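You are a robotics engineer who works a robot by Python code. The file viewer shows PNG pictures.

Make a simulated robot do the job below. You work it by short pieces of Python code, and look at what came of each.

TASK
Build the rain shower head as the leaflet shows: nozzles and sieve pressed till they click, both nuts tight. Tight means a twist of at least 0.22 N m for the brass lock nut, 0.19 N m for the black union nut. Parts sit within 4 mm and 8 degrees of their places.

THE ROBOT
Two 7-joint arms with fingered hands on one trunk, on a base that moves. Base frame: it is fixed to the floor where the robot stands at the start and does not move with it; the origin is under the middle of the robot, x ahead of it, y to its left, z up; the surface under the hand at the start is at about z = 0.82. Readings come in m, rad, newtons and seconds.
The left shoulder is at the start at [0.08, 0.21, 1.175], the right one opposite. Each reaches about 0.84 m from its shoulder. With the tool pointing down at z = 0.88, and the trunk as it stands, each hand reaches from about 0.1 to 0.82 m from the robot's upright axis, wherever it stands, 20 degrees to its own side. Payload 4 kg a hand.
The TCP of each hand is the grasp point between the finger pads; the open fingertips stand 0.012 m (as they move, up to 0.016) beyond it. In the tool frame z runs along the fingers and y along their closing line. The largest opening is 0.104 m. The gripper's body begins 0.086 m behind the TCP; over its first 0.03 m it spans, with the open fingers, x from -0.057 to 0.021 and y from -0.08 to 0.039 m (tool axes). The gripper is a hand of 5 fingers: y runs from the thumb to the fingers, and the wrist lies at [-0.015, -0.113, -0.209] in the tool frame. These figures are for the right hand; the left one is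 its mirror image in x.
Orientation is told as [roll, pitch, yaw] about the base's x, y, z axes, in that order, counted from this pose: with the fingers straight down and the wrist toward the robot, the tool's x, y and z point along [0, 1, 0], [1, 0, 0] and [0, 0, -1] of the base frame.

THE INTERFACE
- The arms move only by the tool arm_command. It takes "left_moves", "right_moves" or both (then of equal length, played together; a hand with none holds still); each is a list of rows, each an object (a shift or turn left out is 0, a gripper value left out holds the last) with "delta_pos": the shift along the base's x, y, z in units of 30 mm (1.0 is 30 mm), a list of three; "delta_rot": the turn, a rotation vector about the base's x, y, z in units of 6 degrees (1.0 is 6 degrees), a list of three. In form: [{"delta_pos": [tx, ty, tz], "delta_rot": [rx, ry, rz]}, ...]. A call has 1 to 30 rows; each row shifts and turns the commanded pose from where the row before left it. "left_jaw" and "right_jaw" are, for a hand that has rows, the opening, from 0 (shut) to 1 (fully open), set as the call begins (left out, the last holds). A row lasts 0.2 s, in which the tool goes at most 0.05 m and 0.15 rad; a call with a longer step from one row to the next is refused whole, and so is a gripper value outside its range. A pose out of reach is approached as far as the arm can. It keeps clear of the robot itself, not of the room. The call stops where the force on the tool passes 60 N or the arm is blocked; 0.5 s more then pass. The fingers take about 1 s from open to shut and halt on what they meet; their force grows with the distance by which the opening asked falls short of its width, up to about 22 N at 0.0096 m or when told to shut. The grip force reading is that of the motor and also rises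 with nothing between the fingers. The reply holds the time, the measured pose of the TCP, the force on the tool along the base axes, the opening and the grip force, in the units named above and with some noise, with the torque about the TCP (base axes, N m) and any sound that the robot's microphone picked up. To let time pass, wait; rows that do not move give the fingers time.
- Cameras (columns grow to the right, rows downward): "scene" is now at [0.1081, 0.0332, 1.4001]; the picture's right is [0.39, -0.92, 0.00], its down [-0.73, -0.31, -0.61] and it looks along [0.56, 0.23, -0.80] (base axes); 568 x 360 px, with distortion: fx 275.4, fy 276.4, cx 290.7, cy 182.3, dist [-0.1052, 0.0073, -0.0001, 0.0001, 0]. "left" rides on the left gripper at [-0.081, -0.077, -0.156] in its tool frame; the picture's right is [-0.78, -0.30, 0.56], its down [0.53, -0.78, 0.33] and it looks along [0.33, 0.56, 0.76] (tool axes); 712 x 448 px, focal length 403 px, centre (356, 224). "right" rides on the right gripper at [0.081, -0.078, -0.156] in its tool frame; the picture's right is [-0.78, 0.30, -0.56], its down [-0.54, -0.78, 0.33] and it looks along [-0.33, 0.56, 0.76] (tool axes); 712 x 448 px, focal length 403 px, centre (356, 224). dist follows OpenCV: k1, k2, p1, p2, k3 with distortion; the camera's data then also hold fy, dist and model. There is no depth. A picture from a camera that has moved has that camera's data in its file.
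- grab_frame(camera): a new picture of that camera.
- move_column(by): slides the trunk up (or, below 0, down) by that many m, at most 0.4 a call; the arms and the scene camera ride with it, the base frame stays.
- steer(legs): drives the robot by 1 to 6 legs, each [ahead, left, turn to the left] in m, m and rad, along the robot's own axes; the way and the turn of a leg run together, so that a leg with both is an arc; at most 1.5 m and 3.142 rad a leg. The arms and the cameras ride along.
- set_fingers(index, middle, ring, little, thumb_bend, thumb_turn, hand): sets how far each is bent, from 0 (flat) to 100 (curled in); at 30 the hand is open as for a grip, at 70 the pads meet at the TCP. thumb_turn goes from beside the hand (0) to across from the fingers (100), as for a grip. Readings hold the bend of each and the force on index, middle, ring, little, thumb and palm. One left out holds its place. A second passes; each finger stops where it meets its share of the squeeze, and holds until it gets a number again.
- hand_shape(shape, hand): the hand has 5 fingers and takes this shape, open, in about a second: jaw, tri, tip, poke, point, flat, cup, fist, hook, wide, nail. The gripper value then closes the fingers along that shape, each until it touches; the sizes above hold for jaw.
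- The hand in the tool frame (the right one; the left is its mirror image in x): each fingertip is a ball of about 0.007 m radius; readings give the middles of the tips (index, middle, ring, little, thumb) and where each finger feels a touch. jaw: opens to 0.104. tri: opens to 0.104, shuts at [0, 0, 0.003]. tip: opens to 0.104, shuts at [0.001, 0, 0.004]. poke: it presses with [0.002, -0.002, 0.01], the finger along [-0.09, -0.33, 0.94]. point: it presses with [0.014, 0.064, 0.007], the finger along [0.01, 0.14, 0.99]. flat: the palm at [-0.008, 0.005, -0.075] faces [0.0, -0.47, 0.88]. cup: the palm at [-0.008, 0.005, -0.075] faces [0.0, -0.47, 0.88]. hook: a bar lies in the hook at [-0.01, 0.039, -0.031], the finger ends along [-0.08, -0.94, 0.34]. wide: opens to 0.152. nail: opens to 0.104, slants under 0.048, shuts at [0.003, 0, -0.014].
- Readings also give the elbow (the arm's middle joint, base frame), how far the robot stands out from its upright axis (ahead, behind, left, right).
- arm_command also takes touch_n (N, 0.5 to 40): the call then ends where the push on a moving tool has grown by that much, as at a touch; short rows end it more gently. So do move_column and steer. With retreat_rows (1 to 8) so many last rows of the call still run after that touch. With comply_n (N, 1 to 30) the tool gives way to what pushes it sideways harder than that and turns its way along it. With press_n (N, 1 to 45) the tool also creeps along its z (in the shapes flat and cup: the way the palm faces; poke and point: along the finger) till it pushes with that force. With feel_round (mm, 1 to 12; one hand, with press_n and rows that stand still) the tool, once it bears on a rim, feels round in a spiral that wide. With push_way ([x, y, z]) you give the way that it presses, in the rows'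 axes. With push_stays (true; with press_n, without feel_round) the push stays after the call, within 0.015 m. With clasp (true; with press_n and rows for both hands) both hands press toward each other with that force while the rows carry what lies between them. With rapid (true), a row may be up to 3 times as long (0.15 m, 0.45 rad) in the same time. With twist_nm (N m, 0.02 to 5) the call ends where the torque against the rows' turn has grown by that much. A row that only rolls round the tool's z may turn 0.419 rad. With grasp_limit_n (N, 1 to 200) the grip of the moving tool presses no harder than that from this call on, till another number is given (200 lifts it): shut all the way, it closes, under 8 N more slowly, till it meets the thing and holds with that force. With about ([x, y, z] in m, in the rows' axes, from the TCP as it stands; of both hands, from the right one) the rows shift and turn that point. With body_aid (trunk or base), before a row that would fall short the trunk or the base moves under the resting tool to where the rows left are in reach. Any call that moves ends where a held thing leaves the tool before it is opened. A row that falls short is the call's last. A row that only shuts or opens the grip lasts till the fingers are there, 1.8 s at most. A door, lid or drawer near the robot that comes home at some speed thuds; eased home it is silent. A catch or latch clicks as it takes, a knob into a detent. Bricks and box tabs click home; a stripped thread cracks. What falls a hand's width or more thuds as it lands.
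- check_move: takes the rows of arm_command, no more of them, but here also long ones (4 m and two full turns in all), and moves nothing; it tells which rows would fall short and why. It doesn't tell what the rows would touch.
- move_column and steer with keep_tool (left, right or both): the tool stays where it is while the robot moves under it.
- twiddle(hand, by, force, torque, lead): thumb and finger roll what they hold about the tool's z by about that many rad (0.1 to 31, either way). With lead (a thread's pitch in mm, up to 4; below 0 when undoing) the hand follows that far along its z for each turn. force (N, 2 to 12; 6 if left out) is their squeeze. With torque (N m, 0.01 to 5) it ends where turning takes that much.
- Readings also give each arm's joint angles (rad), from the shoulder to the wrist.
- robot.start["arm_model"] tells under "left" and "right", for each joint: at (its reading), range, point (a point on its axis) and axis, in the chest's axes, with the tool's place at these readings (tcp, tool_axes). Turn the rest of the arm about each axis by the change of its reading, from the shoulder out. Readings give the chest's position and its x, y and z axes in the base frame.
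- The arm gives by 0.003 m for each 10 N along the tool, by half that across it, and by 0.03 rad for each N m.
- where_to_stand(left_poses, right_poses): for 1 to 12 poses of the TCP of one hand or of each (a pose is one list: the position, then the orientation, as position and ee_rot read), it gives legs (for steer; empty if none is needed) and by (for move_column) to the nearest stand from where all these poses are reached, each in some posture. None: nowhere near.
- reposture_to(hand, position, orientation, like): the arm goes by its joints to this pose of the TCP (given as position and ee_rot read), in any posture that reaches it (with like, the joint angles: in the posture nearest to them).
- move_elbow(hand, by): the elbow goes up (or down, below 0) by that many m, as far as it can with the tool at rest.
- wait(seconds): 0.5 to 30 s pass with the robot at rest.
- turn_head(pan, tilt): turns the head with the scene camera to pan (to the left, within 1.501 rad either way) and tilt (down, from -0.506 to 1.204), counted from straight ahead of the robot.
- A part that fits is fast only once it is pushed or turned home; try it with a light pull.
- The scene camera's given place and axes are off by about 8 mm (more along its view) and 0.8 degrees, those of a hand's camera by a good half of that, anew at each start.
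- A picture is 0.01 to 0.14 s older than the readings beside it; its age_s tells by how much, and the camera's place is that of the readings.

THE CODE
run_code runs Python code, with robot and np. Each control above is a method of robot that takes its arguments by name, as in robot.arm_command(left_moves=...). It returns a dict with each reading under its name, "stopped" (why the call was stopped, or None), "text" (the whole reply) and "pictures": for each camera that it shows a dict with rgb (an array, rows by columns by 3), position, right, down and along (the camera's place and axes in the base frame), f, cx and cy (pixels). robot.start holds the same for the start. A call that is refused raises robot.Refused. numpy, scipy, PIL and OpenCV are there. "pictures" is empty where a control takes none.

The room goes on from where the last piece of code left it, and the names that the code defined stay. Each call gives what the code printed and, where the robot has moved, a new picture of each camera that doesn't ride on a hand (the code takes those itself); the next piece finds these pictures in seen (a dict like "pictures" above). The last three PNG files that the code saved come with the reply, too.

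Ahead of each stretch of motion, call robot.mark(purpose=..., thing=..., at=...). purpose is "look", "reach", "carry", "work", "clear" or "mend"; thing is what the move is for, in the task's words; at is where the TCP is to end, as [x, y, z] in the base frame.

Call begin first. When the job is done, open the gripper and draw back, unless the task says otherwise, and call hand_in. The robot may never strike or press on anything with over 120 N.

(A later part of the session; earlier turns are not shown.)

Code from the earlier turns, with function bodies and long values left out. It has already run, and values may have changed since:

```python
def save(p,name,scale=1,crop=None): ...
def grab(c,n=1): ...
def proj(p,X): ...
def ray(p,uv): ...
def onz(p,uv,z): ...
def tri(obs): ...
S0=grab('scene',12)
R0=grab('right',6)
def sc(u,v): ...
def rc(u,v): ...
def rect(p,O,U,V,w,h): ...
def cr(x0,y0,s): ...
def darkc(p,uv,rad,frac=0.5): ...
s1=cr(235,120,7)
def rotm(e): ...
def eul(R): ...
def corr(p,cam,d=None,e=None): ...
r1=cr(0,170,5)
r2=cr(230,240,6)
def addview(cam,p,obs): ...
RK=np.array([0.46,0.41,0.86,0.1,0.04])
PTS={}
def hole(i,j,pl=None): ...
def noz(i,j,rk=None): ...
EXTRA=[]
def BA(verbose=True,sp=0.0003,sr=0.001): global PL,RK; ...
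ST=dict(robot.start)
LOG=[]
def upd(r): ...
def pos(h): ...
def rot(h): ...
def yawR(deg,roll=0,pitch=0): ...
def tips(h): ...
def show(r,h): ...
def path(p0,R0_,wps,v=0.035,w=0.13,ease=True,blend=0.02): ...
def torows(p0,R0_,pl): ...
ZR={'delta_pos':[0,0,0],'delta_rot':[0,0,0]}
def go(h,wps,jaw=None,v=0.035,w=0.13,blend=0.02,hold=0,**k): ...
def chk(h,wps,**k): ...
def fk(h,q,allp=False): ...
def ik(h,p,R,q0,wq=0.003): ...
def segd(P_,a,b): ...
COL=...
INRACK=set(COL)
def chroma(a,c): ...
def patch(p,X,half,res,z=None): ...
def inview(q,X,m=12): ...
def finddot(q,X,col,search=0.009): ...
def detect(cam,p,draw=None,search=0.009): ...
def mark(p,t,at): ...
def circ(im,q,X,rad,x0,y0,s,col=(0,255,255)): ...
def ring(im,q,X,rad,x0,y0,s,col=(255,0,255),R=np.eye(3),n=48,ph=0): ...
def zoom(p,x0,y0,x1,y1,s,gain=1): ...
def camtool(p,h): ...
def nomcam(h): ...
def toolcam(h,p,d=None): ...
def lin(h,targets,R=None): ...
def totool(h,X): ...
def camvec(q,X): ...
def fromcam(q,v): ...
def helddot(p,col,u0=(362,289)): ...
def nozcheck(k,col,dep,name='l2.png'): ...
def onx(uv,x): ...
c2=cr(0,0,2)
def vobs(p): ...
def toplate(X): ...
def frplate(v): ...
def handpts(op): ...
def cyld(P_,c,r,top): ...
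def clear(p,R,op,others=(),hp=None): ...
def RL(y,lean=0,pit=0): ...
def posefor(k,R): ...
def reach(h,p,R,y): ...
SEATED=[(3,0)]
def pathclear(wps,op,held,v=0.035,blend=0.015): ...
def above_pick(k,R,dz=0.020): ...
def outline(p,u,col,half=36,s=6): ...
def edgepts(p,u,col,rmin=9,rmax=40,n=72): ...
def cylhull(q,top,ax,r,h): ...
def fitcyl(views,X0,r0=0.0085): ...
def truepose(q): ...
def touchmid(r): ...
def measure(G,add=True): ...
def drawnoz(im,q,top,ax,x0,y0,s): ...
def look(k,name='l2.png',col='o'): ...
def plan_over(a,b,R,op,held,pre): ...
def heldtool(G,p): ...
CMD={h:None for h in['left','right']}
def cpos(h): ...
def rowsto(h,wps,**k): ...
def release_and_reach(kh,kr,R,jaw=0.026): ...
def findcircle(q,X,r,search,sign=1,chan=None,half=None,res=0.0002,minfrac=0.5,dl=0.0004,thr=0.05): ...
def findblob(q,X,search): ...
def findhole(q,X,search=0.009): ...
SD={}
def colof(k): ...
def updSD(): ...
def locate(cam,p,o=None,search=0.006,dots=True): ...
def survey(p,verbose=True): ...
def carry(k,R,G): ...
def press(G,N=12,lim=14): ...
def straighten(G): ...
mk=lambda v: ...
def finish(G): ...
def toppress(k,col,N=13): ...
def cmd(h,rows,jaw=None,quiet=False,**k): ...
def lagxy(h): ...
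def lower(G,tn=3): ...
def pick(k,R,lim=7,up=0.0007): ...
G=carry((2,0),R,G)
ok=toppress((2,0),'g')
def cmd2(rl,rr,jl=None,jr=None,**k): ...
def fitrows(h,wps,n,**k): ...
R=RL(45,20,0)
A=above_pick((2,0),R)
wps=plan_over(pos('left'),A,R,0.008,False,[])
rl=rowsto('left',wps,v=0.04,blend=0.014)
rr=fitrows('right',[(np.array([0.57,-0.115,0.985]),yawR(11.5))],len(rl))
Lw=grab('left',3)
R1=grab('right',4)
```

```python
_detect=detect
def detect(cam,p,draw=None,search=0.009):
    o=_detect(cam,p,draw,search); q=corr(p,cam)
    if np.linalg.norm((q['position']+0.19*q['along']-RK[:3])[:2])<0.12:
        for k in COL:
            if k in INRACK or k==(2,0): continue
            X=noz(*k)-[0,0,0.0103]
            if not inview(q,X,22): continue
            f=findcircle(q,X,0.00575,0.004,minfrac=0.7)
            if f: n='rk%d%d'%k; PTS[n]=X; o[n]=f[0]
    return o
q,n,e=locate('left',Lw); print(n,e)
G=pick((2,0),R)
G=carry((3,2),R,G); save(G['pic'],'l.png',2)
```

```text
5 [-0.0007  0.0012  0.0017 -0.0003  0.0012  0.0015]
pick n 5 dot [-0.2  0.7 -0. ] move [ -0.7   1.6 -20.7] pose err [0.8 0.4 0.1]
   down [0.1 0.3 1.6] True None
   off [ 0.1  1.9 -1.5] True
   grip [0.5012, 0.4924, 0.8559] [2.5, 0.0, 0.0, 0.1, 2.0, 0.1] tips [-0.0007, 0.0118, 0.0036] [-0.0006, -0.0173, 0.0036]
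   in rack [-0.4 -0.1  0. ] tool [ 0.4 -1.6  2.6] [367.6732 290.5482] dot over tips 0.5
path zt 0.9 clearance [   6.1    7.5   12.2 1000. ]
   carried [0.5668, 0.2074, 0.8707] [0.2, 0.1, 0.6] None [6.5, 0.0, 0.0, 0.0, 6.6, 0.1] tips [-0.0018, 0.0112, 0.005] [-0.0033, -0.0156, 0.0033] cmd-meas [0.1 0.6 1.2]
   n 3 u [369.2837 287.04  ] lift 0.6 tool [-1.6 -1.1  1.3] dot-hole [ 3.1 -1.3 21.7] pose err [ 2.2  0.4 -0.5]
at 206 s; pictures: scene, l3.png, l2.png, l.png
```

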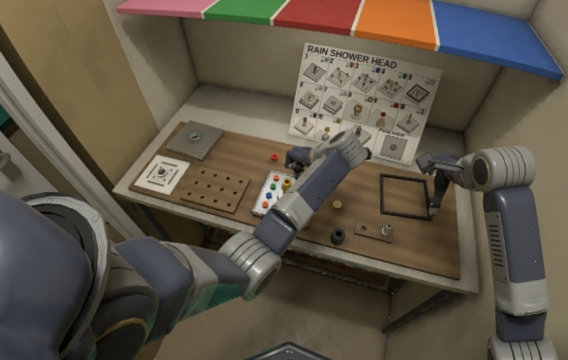

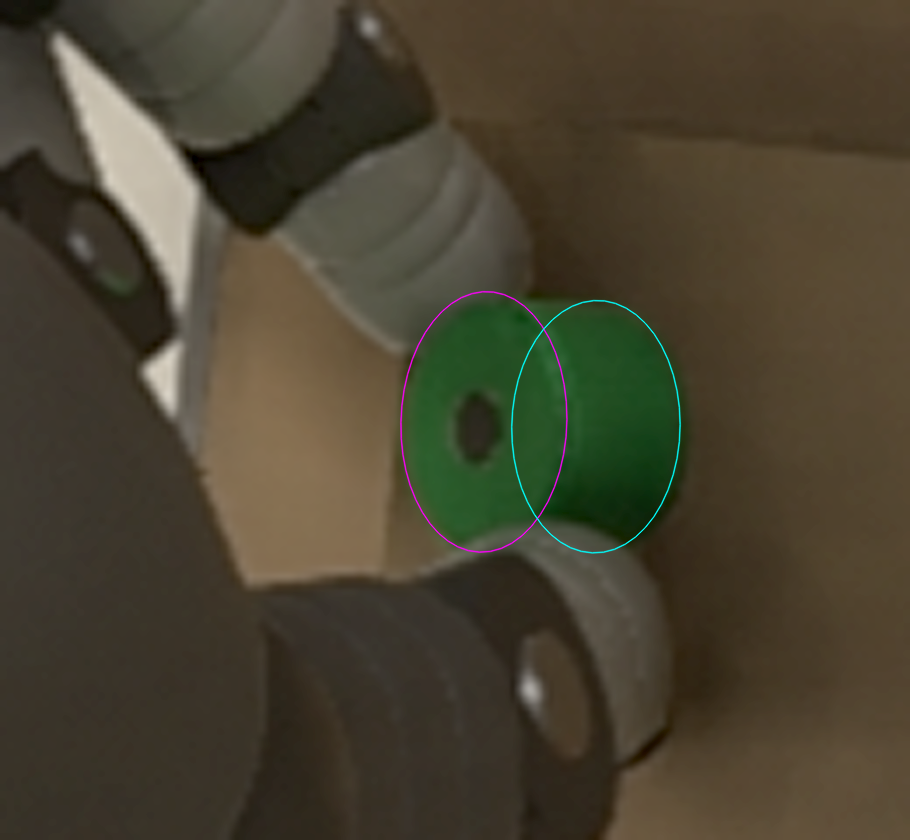

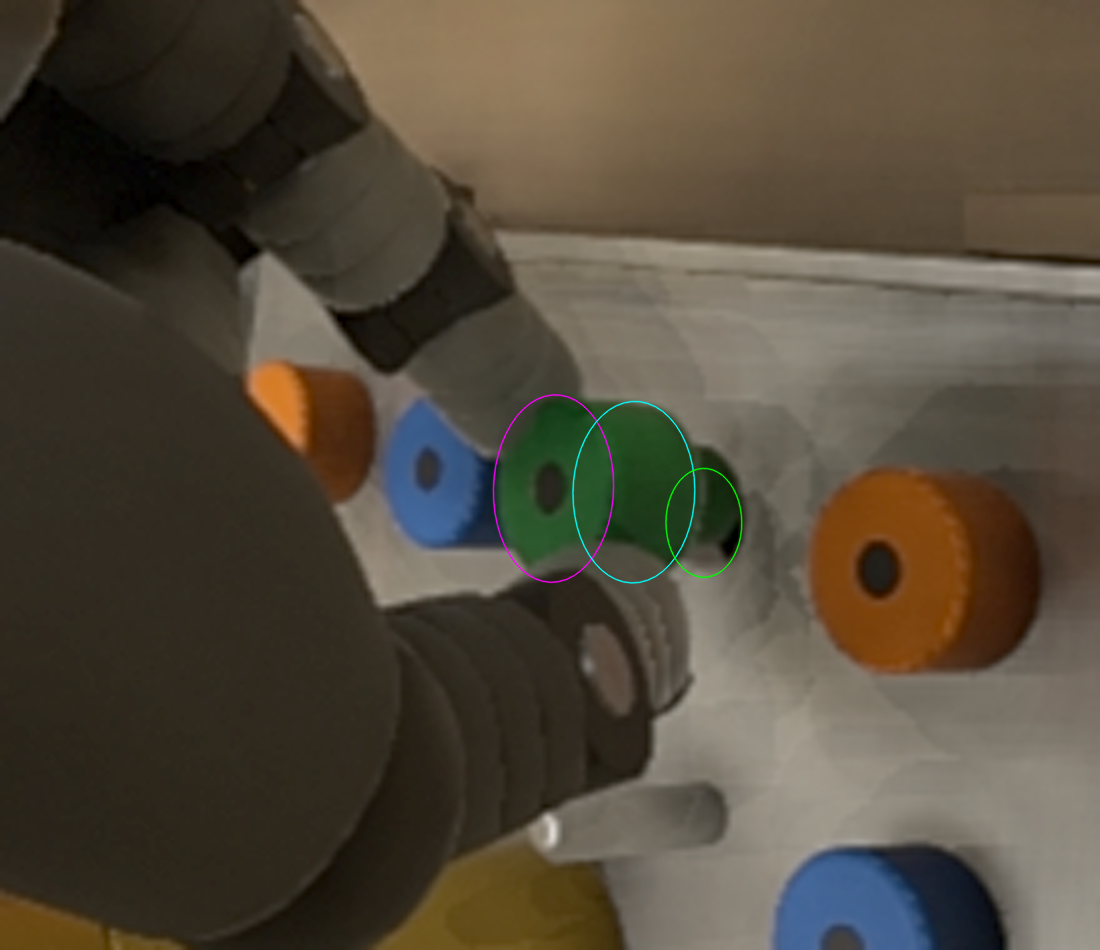

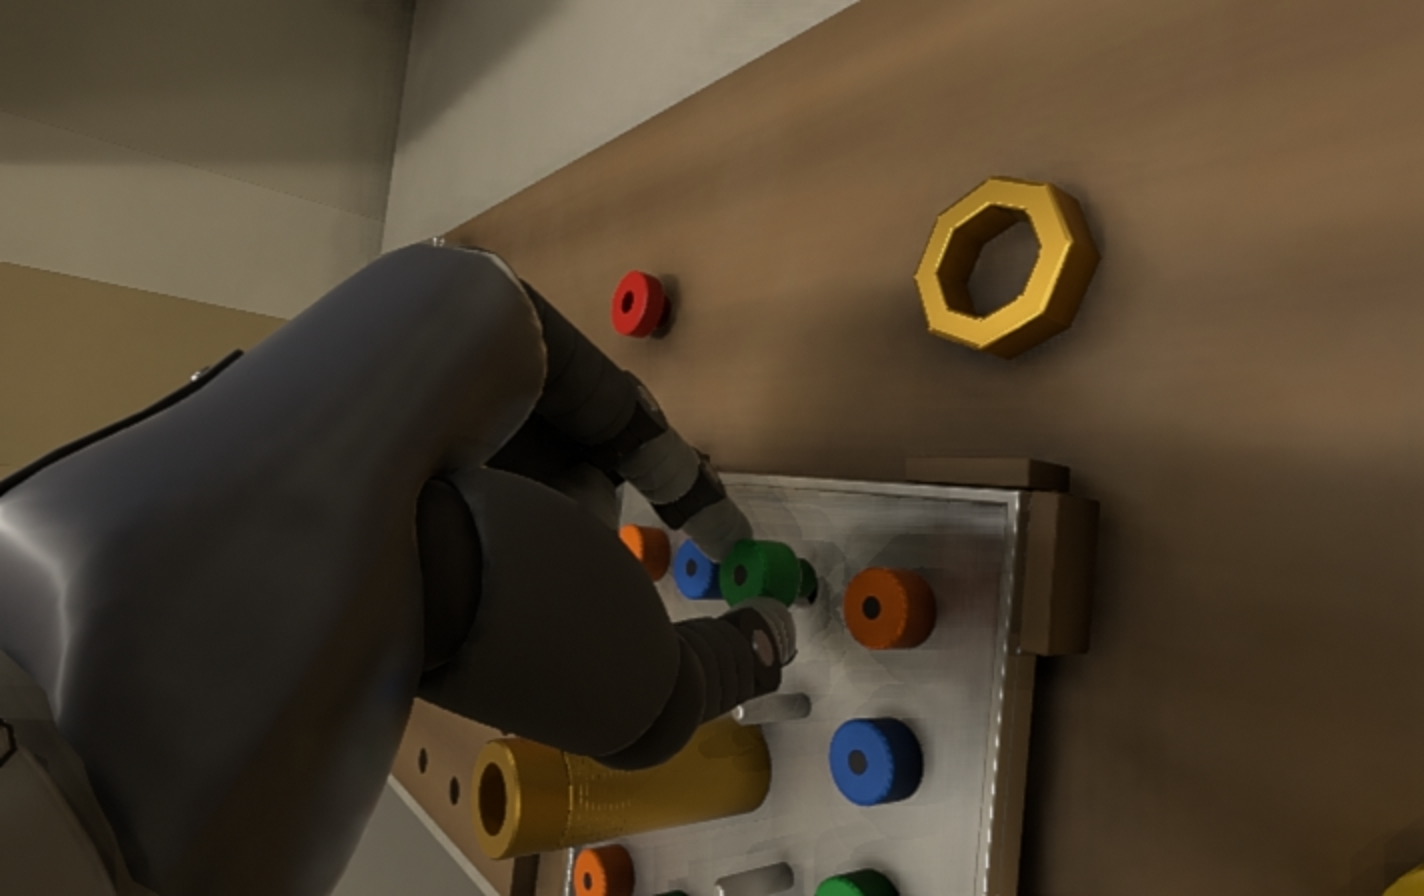

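```python
Lnut=G['pic']
ok=finish(G); print(ok)
```

```text
n 3 u [368.7059 287.2536] lift 0.6 tool [-1.3 -1.   1.3] dot-hole [-0.5 -0.5 22.5] pose err [ 1.8  1.2 -1.3]
   from seat [0.5 2.2 5.5] True [6.8, 0.0, 0.0, 0.1, 6.3, 0.0]
   n 3 u [368.7475 288.0574] lift 0.5 tool [-1.1 -1.3  1.6] dot-hole [ 0.8  1.1 15.2] pose err [ 2.6  0.2 -1.7]
   >>> heard snap
   pressed [0.5636, 0.2091, 0.8586] [-2.1, 3.2, 10.9] None [20.7, 0.1, 0.1, 0.0, 14.7, 0.0] HEARD snap
   n 4 u [371.8971 284.7702] lift 0.6 tool [-3.6 -1.2  0.6] dot-hole [ 0.5  0.1 10. ] pose err [ 1.3  1.5 -0.1]
True
at 211 s; pictures: scene, l2.png
```

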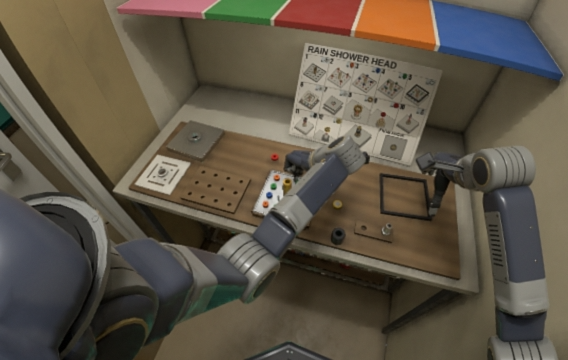

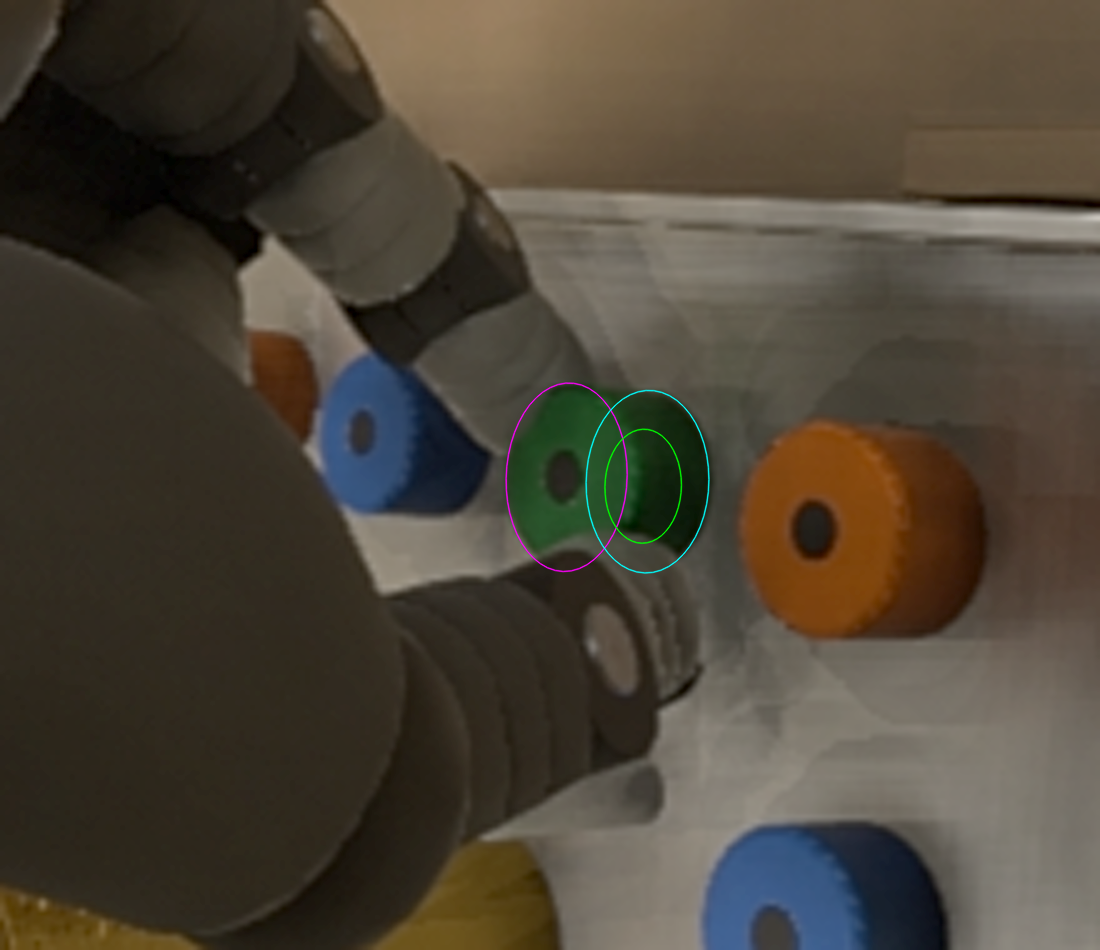

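```python
release_and_reach((3,2),None,None,jaw=0.024); updSD(); print(sum('heard: snap' in t for t in LOG))
print({k:np.round(v*1e3,1).tolist() for k,v in SD.items()})
save(zoom(R1,160,115,390,360,6,2.2),'r.png')
save(zoom(R1,0,245,200,410,7,1.3),'r2.png')
```

```text
released [0.5656, 0.2088, 0.8795] 0.0251 None None cmd-meas [-0.7 -0.4  0.1]
   seated (3, 3) [ 0.4  0.4 10.3] n 4
   seated (3, 1) [ 0.8  0.2 10.3] n 4
   seated (2, 3) [ 0.9  0.3 10.3] n 4
   seated (3, 2) [ 0.7 -0.5 10.3] n 4
12
{(3, 0): [1.1, 0.9, 11.1], (0, 0): [0.5, 0.2, 11.0], (3, 3): [0.6, -0.2, 11.4], (0, 3): [0.7, -0.4, 11.4], (1, 0): [-0.5, 1.0, 11.3], (3, 1): [0.8, -0.1, 10.5], (2, 3): [1.3, -0.2, 11.0], (0, 2): [1.0, 0.3, 10.7], (1, 3): [1.3, 0.1, 10.9], (0, 1): [0.8, 0.2, 10.5], (2, 0): [1.4, -0.8, 10.5], (3, 2): [0.7, -0.5, 10.4]}
at 212 s; pictures: scene, l.png, r.png, r2.png
```

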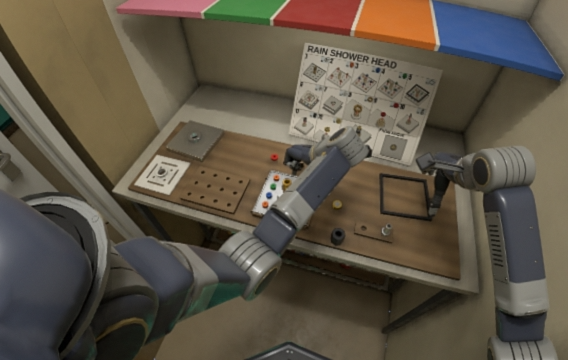

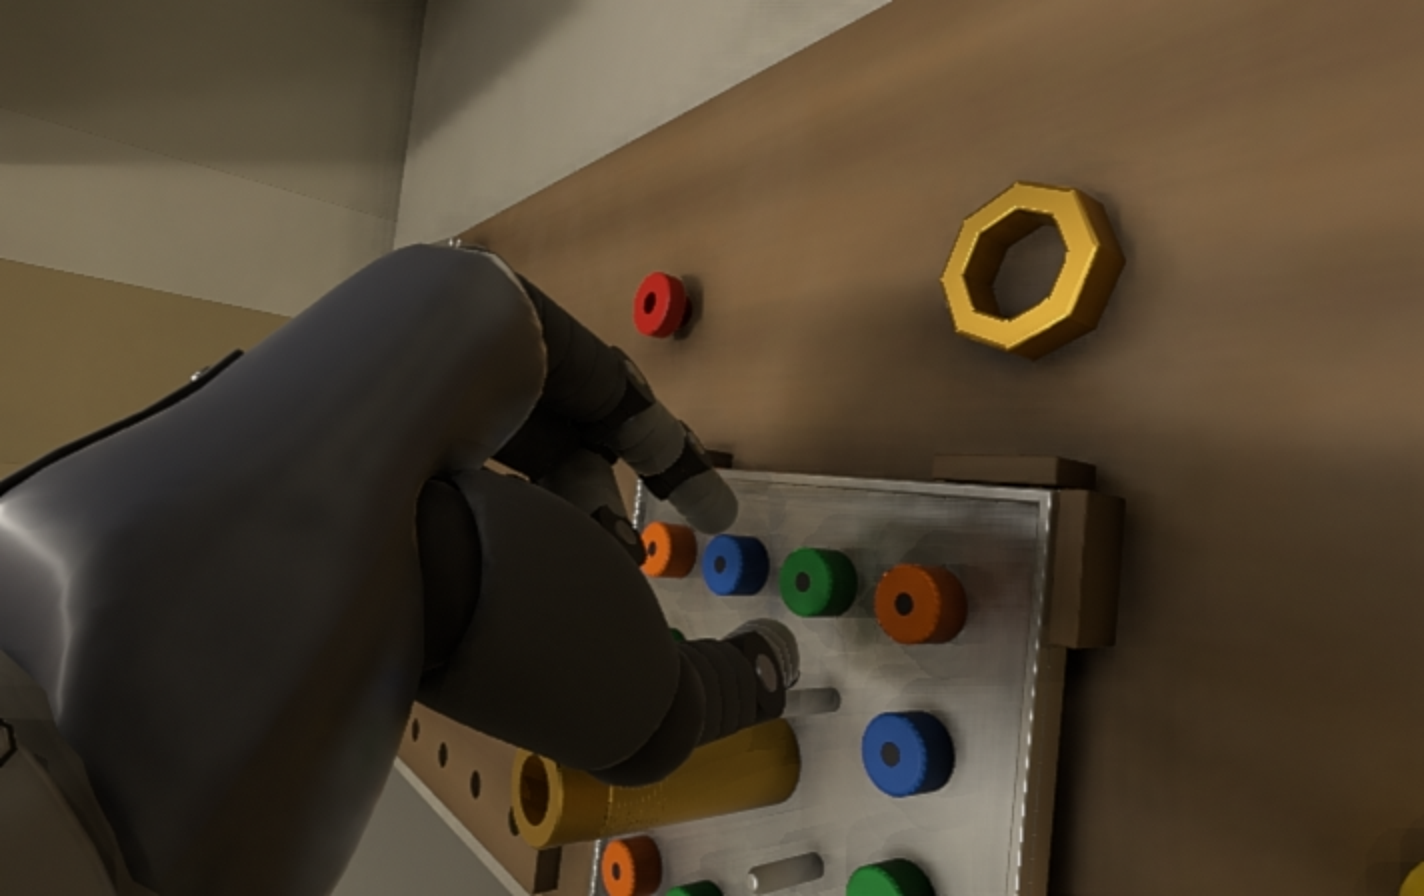

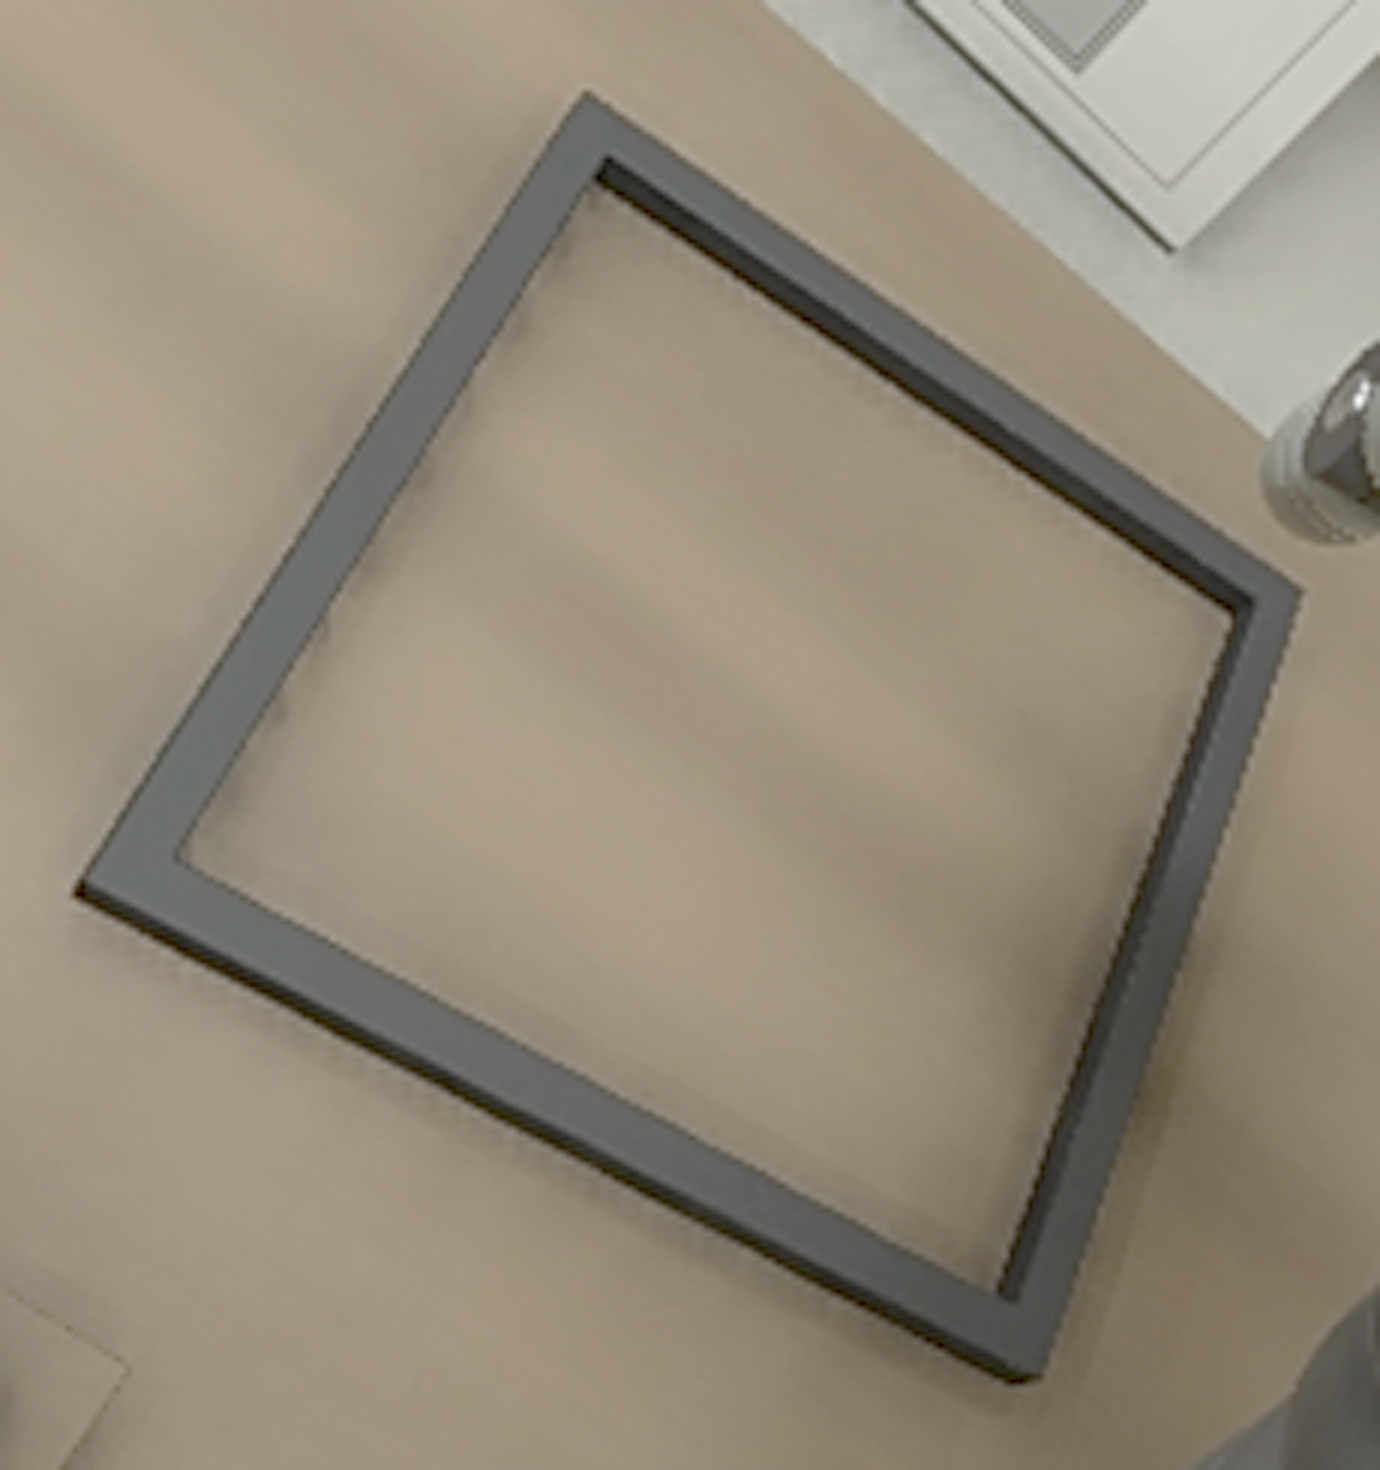

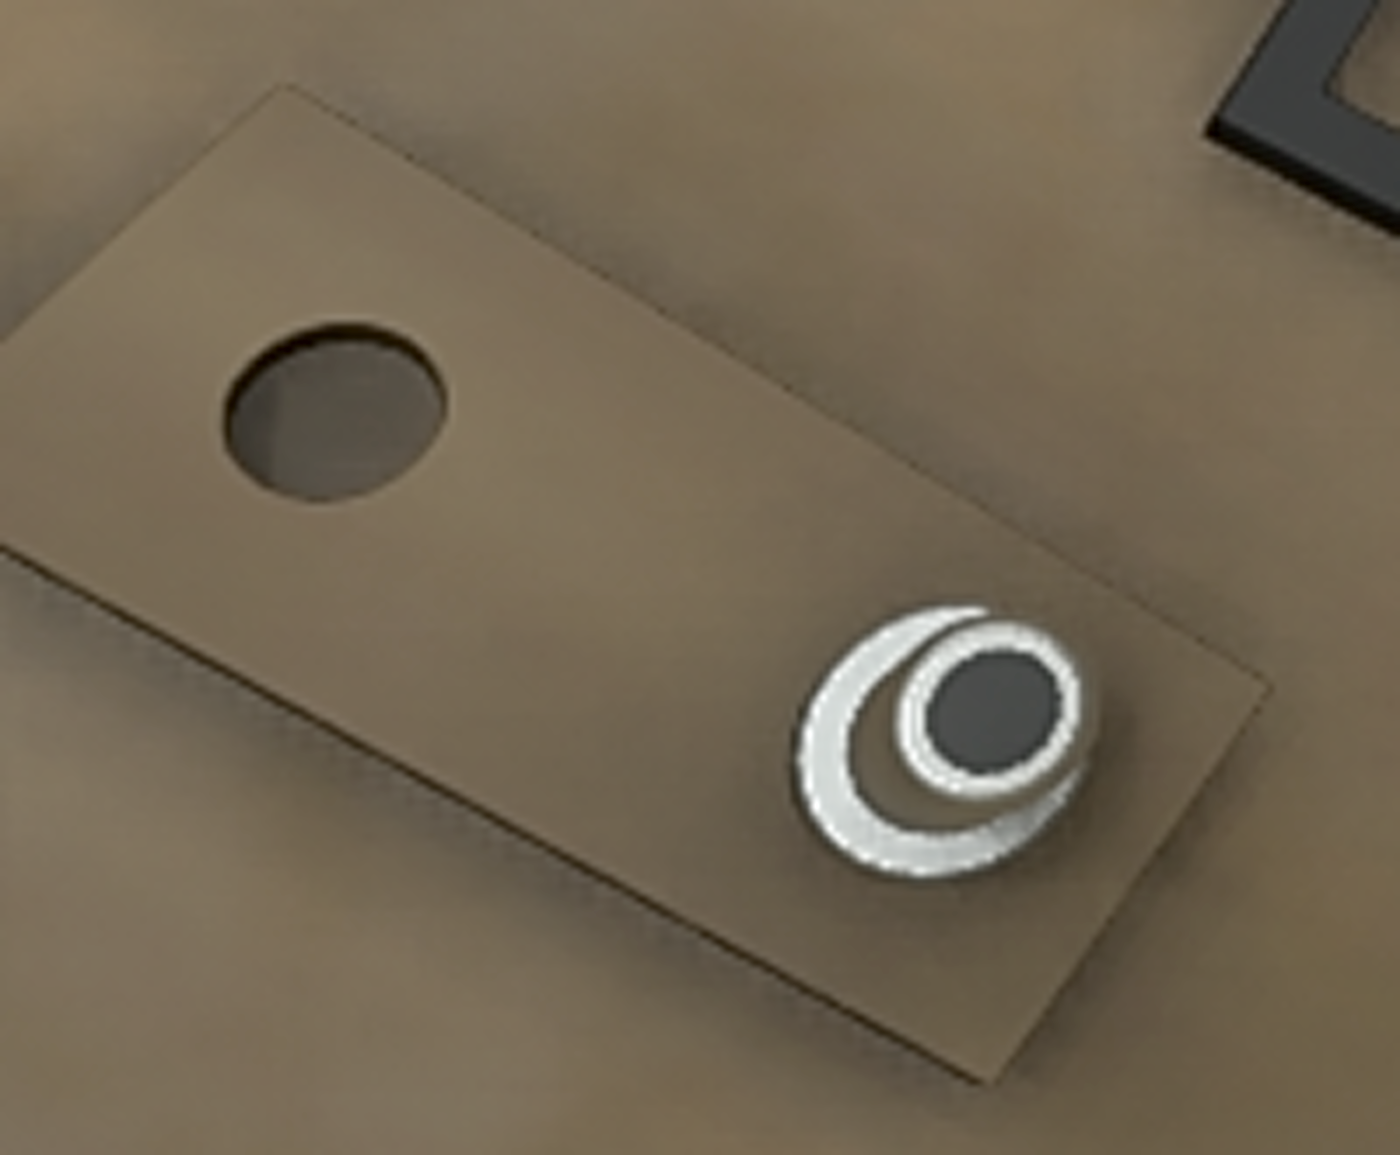

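```python
ra=cr(160,115,6); rb=cr(0,245,7)
addview('right',R1,{'g1':ra(587,91),'g2':ra(1303,592),'g3':ra(1042,1376),'g4':ra(82,879),'gi1':ra(607,155),'gi2':ra(1254,602),'gi3':ra(1019,1303),'gi4':ra(176,857),'h1':rb(286,83),'lf':ra(1168,190),'joint':rb(992,711),'hh':rb(334,411)})
vobs(R0).update({'gi1':r2(362,148),'gi2':r2(899,336),'gi4':r2(211,862),'h1':r1(868,1253),'lf':rc(1112,752)})
vobs(S0).update({'g3':s1(1497,552),'joint':s1(1173,589),'hh':s1(968,613)})
def gask(cal,pl,rk,pts):
    g=[pts['g%d'%i] for i in (1,2,3,4)]; gi=[pts['gi%d'%i] for i in (1,2,3,4)]
    out=[(x[2]-g[0][2])/0.0001 for x in g[1:]+gi]
    return out
EXTRA.append(gask)
addview('left',Lnut,{'nut':c2(991,263),'red':c2(627,301),'c33':c2(1030,490)})
BA()
g=[PTS['g%d'%i] for i in (1,2,3,4)]; gi=[PTS['gi%d'%i] for i in (1,2,3,4)]
print([np.linalg.norm(g[i]-g[i-1]) for i in range(4)],[np.linalg.norm(gi[i]-gi[i-1]) for i in range(4)])
q=corr(R1,'right')
def hbelow(q,X,uv):
    d=ray(q,uv); t=((X-q['position'])[:2]@d[:2])/(d[:2]@d[:2]); return X[2]-(q['position']+d*t)[2]
print(hbelow(q,gi[0],ra(595,181)),hbelow(q,gi[1],ra(1233,622)),hbelow(q,g[3],ra(73,893)),hbelow(q,g[2],ra(1019,1385)))
GC=np.mean(g,0); e=(g[0]-g[3]+g[1]-g[2]); GY=np.degrees(np.arctan2(e[1],e[0])); print(GC,GY)
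```

```text
cost 72.99462186327679
scene [-0.0042  0.0023  0.0161  0.0002  0.0015 -0.0002]
left [-0.0047  0.0054  0.0041 -0.0064  0.0089 -0.0027]
right [-0.003   0.0024 -0.0035 -0.0026 -0.0035 -0.0008]
PL [0.5161 0.2181 0.8463 0.1044 0.032 ] [0.0003 0.0003 0.0004 0.0013 0.    ]
RK [0.4644 0.4237 0.854  0.1044 0.042 ] [0.0003 0.0003 0.0004 0.0014 0.    ]
c00 [0.4331 0.2842 0.8497] [0.0005 0.0004 0.0012]
c03 [0.4497 0.1358 0.8486] [0.0012 0.0012 0.0026]
c30 [0.5811 0.3003 0.8519] [0.0015 0.0004 0.0016]
c33 [0.5981 0.1515 0.849 ] [0.0004 0.0004 0.0006]
g1 [ 0.7095 -0.0093  0.84  ] [0.0012 0.0008 0.0018]
g2 [ 0.74   -0.1475  0.84  ] [0.0015 0.0012 0.0018]
g3 [ 0.6027 -0.1784  0.84  ] [0.0013 0.0012 0.0018]
g4 [ 0.5708 -0.0399  0.84  ] [0.0009 0.0007 0.0018]
gi1 [ 0.7035 -0.018   0.84  ] [0.0012 0.0008 0.0018]
gi2 [ 0.7305 -0.1414  0.84  ] [0.0015 0.0012 0.0018]
gi3 [ 0.6085 -0.1699  0.84  ] [0.0013 0.0012 0.0018]
gi4 [ 0.5801 -0.0459  0.84  ] [0.0009 0.0007 0.0018]
h1 [0.5224 0.0172 0.8386] [0.0007 0.0006 0.0022]
hh [ 0.5045 -0.0066  0.841 ] [0.0008 0.0008 0.0029]
joint [ 0.5105 -0.0622  0.8805] [0.0011 0.0008 0.0031]
lf [ 0.7958 -0.0872  0.8294] [0.0025 0.0012 0.003 ]
nut [0.6444 0.1727 0.8443] [0.0004 0.0004 0.0006]
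pinFL [0.5341 0.2397 0.8664] [0.0007 0.0004 0.001 ]
pinNL [0.4949 0.2354 0.8653] [0.0004 0.0004 0.0008]
pinNR [0.4986 0.1957 0.8659] [0.0005 0.0005 0.0008]
red [0.6391 0.3149 0.8481] [0.0006 0.0005 0.0007]
sieve [0.5485 0.0806 0.8438] [0.0006 0.0005 0.0011]
tube [0.5163 0.218  0.9135] [0.0007 0.0005 0.0011]
left rms 0.18 [ 0.0001 -0.0001 -0.0001 -0.0006 -0.0002  0.0003] {}
scene rms 0.14 [-0.      0.     -0.      0.0002  0.0001  0.0001] {}
right rms 0.2 [-0.     -0.     -0.0001  0.0001  0.0003  0.0001] {}
left rms 0.14 [ 0.      0.0001 -0.0001  0.0005  0.0002  0.0009] {}
left rms 0.18 [ 0.0001  0.      0.0005 -0.0005 -0.0012  0.0001] {}
scene rms 0.07 [ 0.     -0.     -0.     -0.0002 -0.0001 -0.0001] {}
left rms 0.19 [ 0.0005  0.0003 -0.0004  0.0006  0.      0.0011] {}
left rms 0.13 [ 0.0001  0.0001  0.0009  0.     -0.0006 -0.0002] {}
left rms 0.21 [ 0.0001 -0.0008 -0.0003 -0.0006  0.0002  0.0001] {}
left rms 0.05 [-0.0002 -0.0001 -0.0004  0.0002  0.0006 -0.0008] {}
left rms 0.17 [ 0.0006  0.0007  0.0003  0.0015 -0.001  -0.0005] {}
left rms 0.17 [-0.0003 -0.0004 -0.0001 -0.0001  0.0008 -0.0015] {}
left rms 0.19 [-0.0004 -0.0004 -0.0001 -0.0007  0.001  -0.0004] {}
left rms 0.13 [-0.     -0.0001 -0.0005 -0.0005  0.0007 -0.0002] {}
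left rms 0.26 [-0.001   0.0003  0.0001  0.0004  0.0011  0.0003] {}
left rms 0.23 [ 0.0001  0.0001  0.0007 -0.0002 -0.0015  0.0003] {}
right rms 0.13 [-0.      0.      0.0001  0.     -0.0002 -0.0001] {}
left rms 0.25 [ 0.0001  0.0001  0.0001  0.0002 -0.0002  0.    ] {}
[np.float64(0.14205118606185632), np.float64(0.1415434862553379), np.float64(0.14075872098885267), np.float64(0.14216506765619835)] [np.float64(0.1264852745157346), np.float64(0.1263644823265297), np.float64(0.12523304083941536), np.float64(0.12722859915016788)]
0.007153098399353297 0.007368342522233395 0.005768979572524868 0.006735473735915654
[ 0.6558 -0.0938  0.84  ] 12.571722391349867
at 212 s; pictures: none, as the robot has not moved
```

```python
NB=(PTS['g3']+PTS['g4']+PTS['gi3']+PTS['gi4'])/4; print(NB)
mark('reach','gasket',NB)
r=upd(robot.hand_shape(shape='nail',hand='right')); print(r['right_fingertips'],r['right_grip_width'])
p=pos('left')
wl=[(np.array([p[0],p[1],0.935]),None),(np.array([0.55,0.27,0.96]),None),(np.array([0.46,0.50,0.975]),yawR(-15))]
print(pathclear(wl,0.005,False))
rl=rowsto('left',wl,v=0.04,blend=0.015)
rr=fitrows('right',[(NB+[0,0,0.05],yawR(GY)),(NB+[0,0,0.025],None)],len(rl),blend=0.01)
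r=cmd2(rl,rr,jr=0.022); print(r['right_fingertips'],r['right_grip_width'],r['right_bend'])
R2=grab('right',4); save(R2,'r.png',2); Lp=grab('left',4); save(Lp,'l.png',2)
```

```text
[ 0.5905 -0.1085  0.84  ]
[[0.0002, 0.058, 0.002], [-0.0088, -0.0047, -0.0428], [-0.0252, -0.0064, -0.0519], [-0.0358, -0.0092, -0.0551], [-0.0003, -0.059, 0.0027]] 0.0976
[  21.7    9.7   13.8 1000. ]
left [0.4594, 0.5002, 0.9764] [-0.006, -0.002, -0.26] [0.3, -0.2, 0.2] lag [ 0.4 -0.1 -1. ]
right [0.5893, -0.1069, 0.8651] [0.001, -0.001, 0.221] [0.2, 0.0, -0.2] lag [ 0.9 -1.1 -0.1]
[[0.0029, 0.0182, -0.0127], [-0.009, -0.0037, -0.0469], [-0.0254, -0.0072, -0.0552], [-0.0364, -0.0081, -0.0627], [0.0028, -0.0194, -0.0149]] 0.0213 [72.0, 93.0, 95.0, 96.0, 50.0, 100.0]
at 218 s; pictures: scene, r.png, l.png
```

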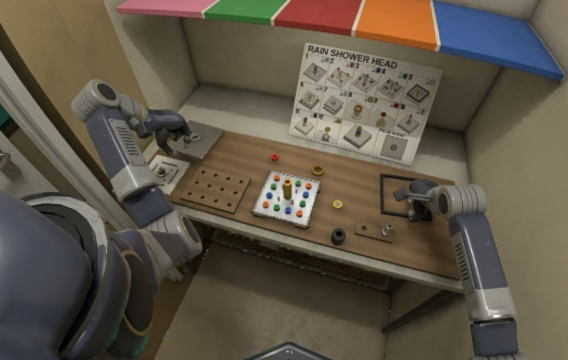

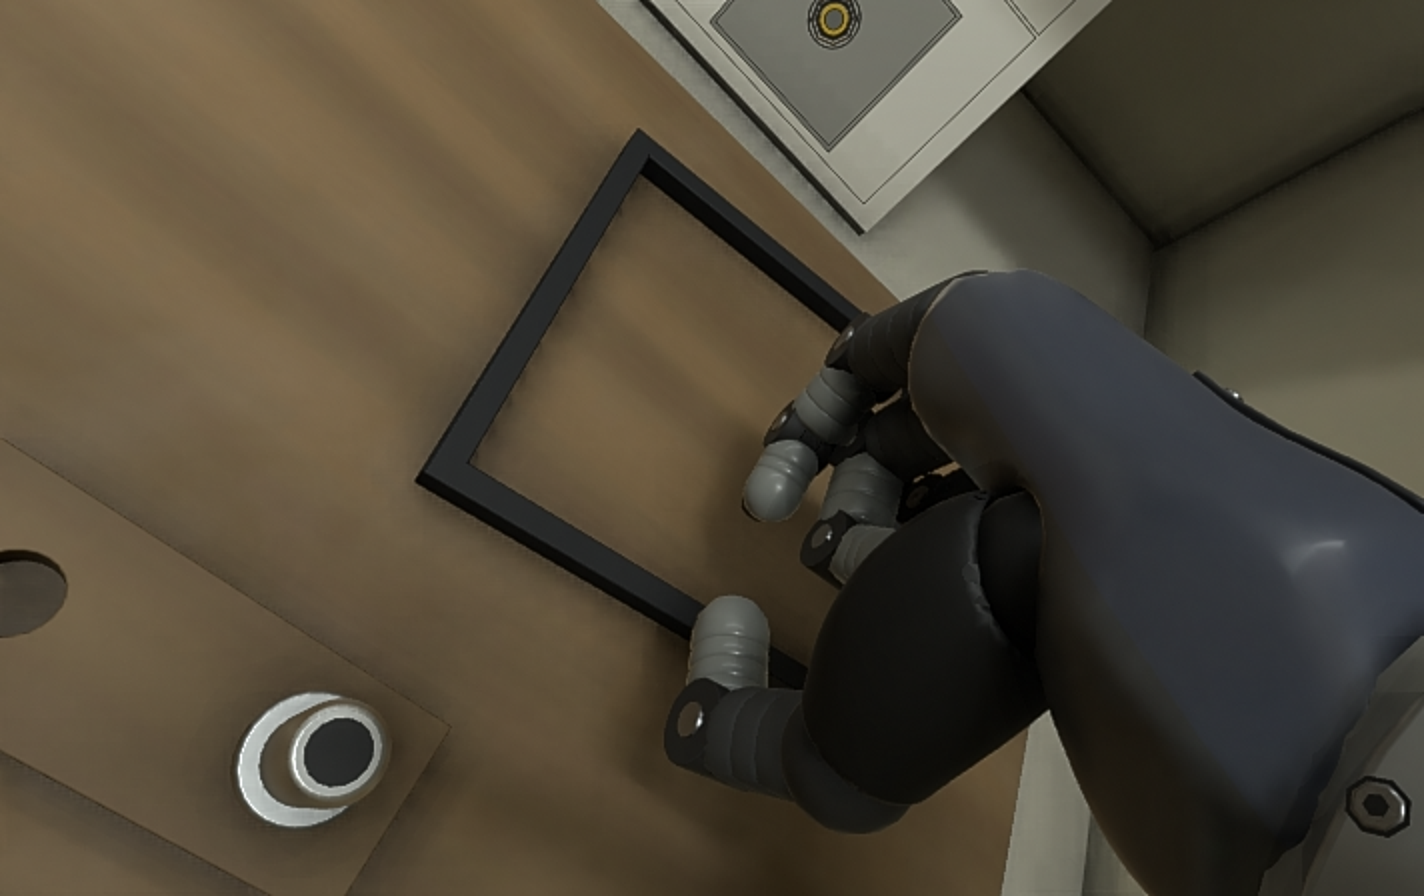

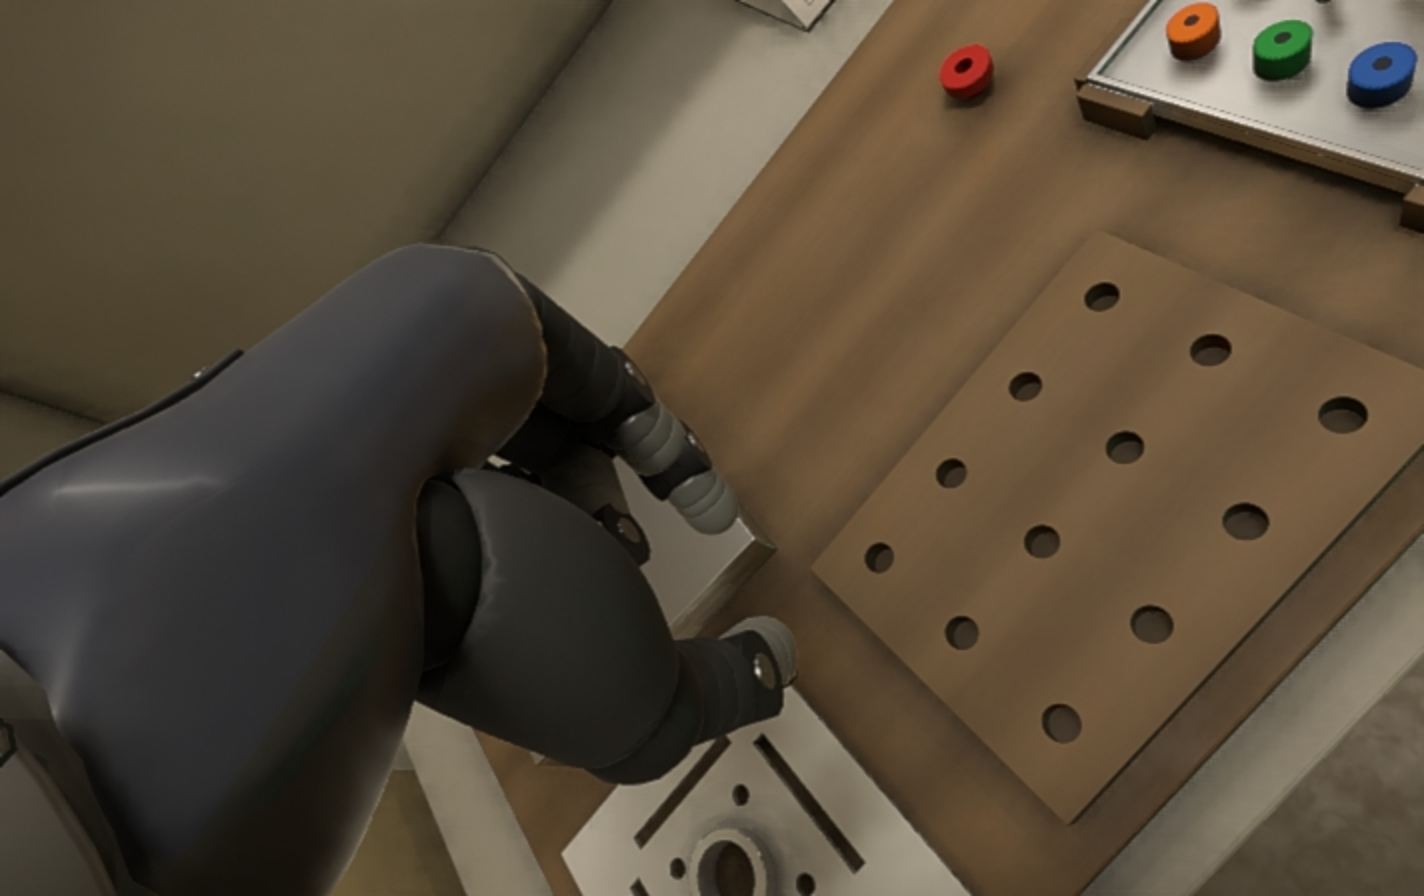

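```python
save(zoom(R2,195,50,440,260,6,2.2),'r.png')
qt=toolcam('right',R2)
for n,uv,xs in [('DIP disc',(390,213),(.009,.012)),('PIP disc',(421,170),(.013,.016,.019)),('thumb IP disc',(345,359),(.010,.013))]:
    print(n,[onx(uv,x) for x in xs])
im=zoom(R2,320,150,470,400,5,1.6)
for X in ST['right_fingertips']: circ(im,qt,np.array(X),0.007,320,150,5)
save(im,'r2.png')
```

```text
DIP disc [array([ 0.009 ,  0.0338, -0.0185]), array([ 0.012 ,  0.0291, -0.0241])]
PIP disc [array([ 0.013 ,  0.0461, -0.041 ]), array([ 0.016 ,  0.0406, -0.0459]), array([ 0.019 ,  0.0351, -0.0509])]
thumb IP disc [array([ 0.01  , -0.0399, -0.023 ]), array([ 0.013 , -0.0417, -0.0285])]
at 218 s; pictures: r.png, r2.png
```

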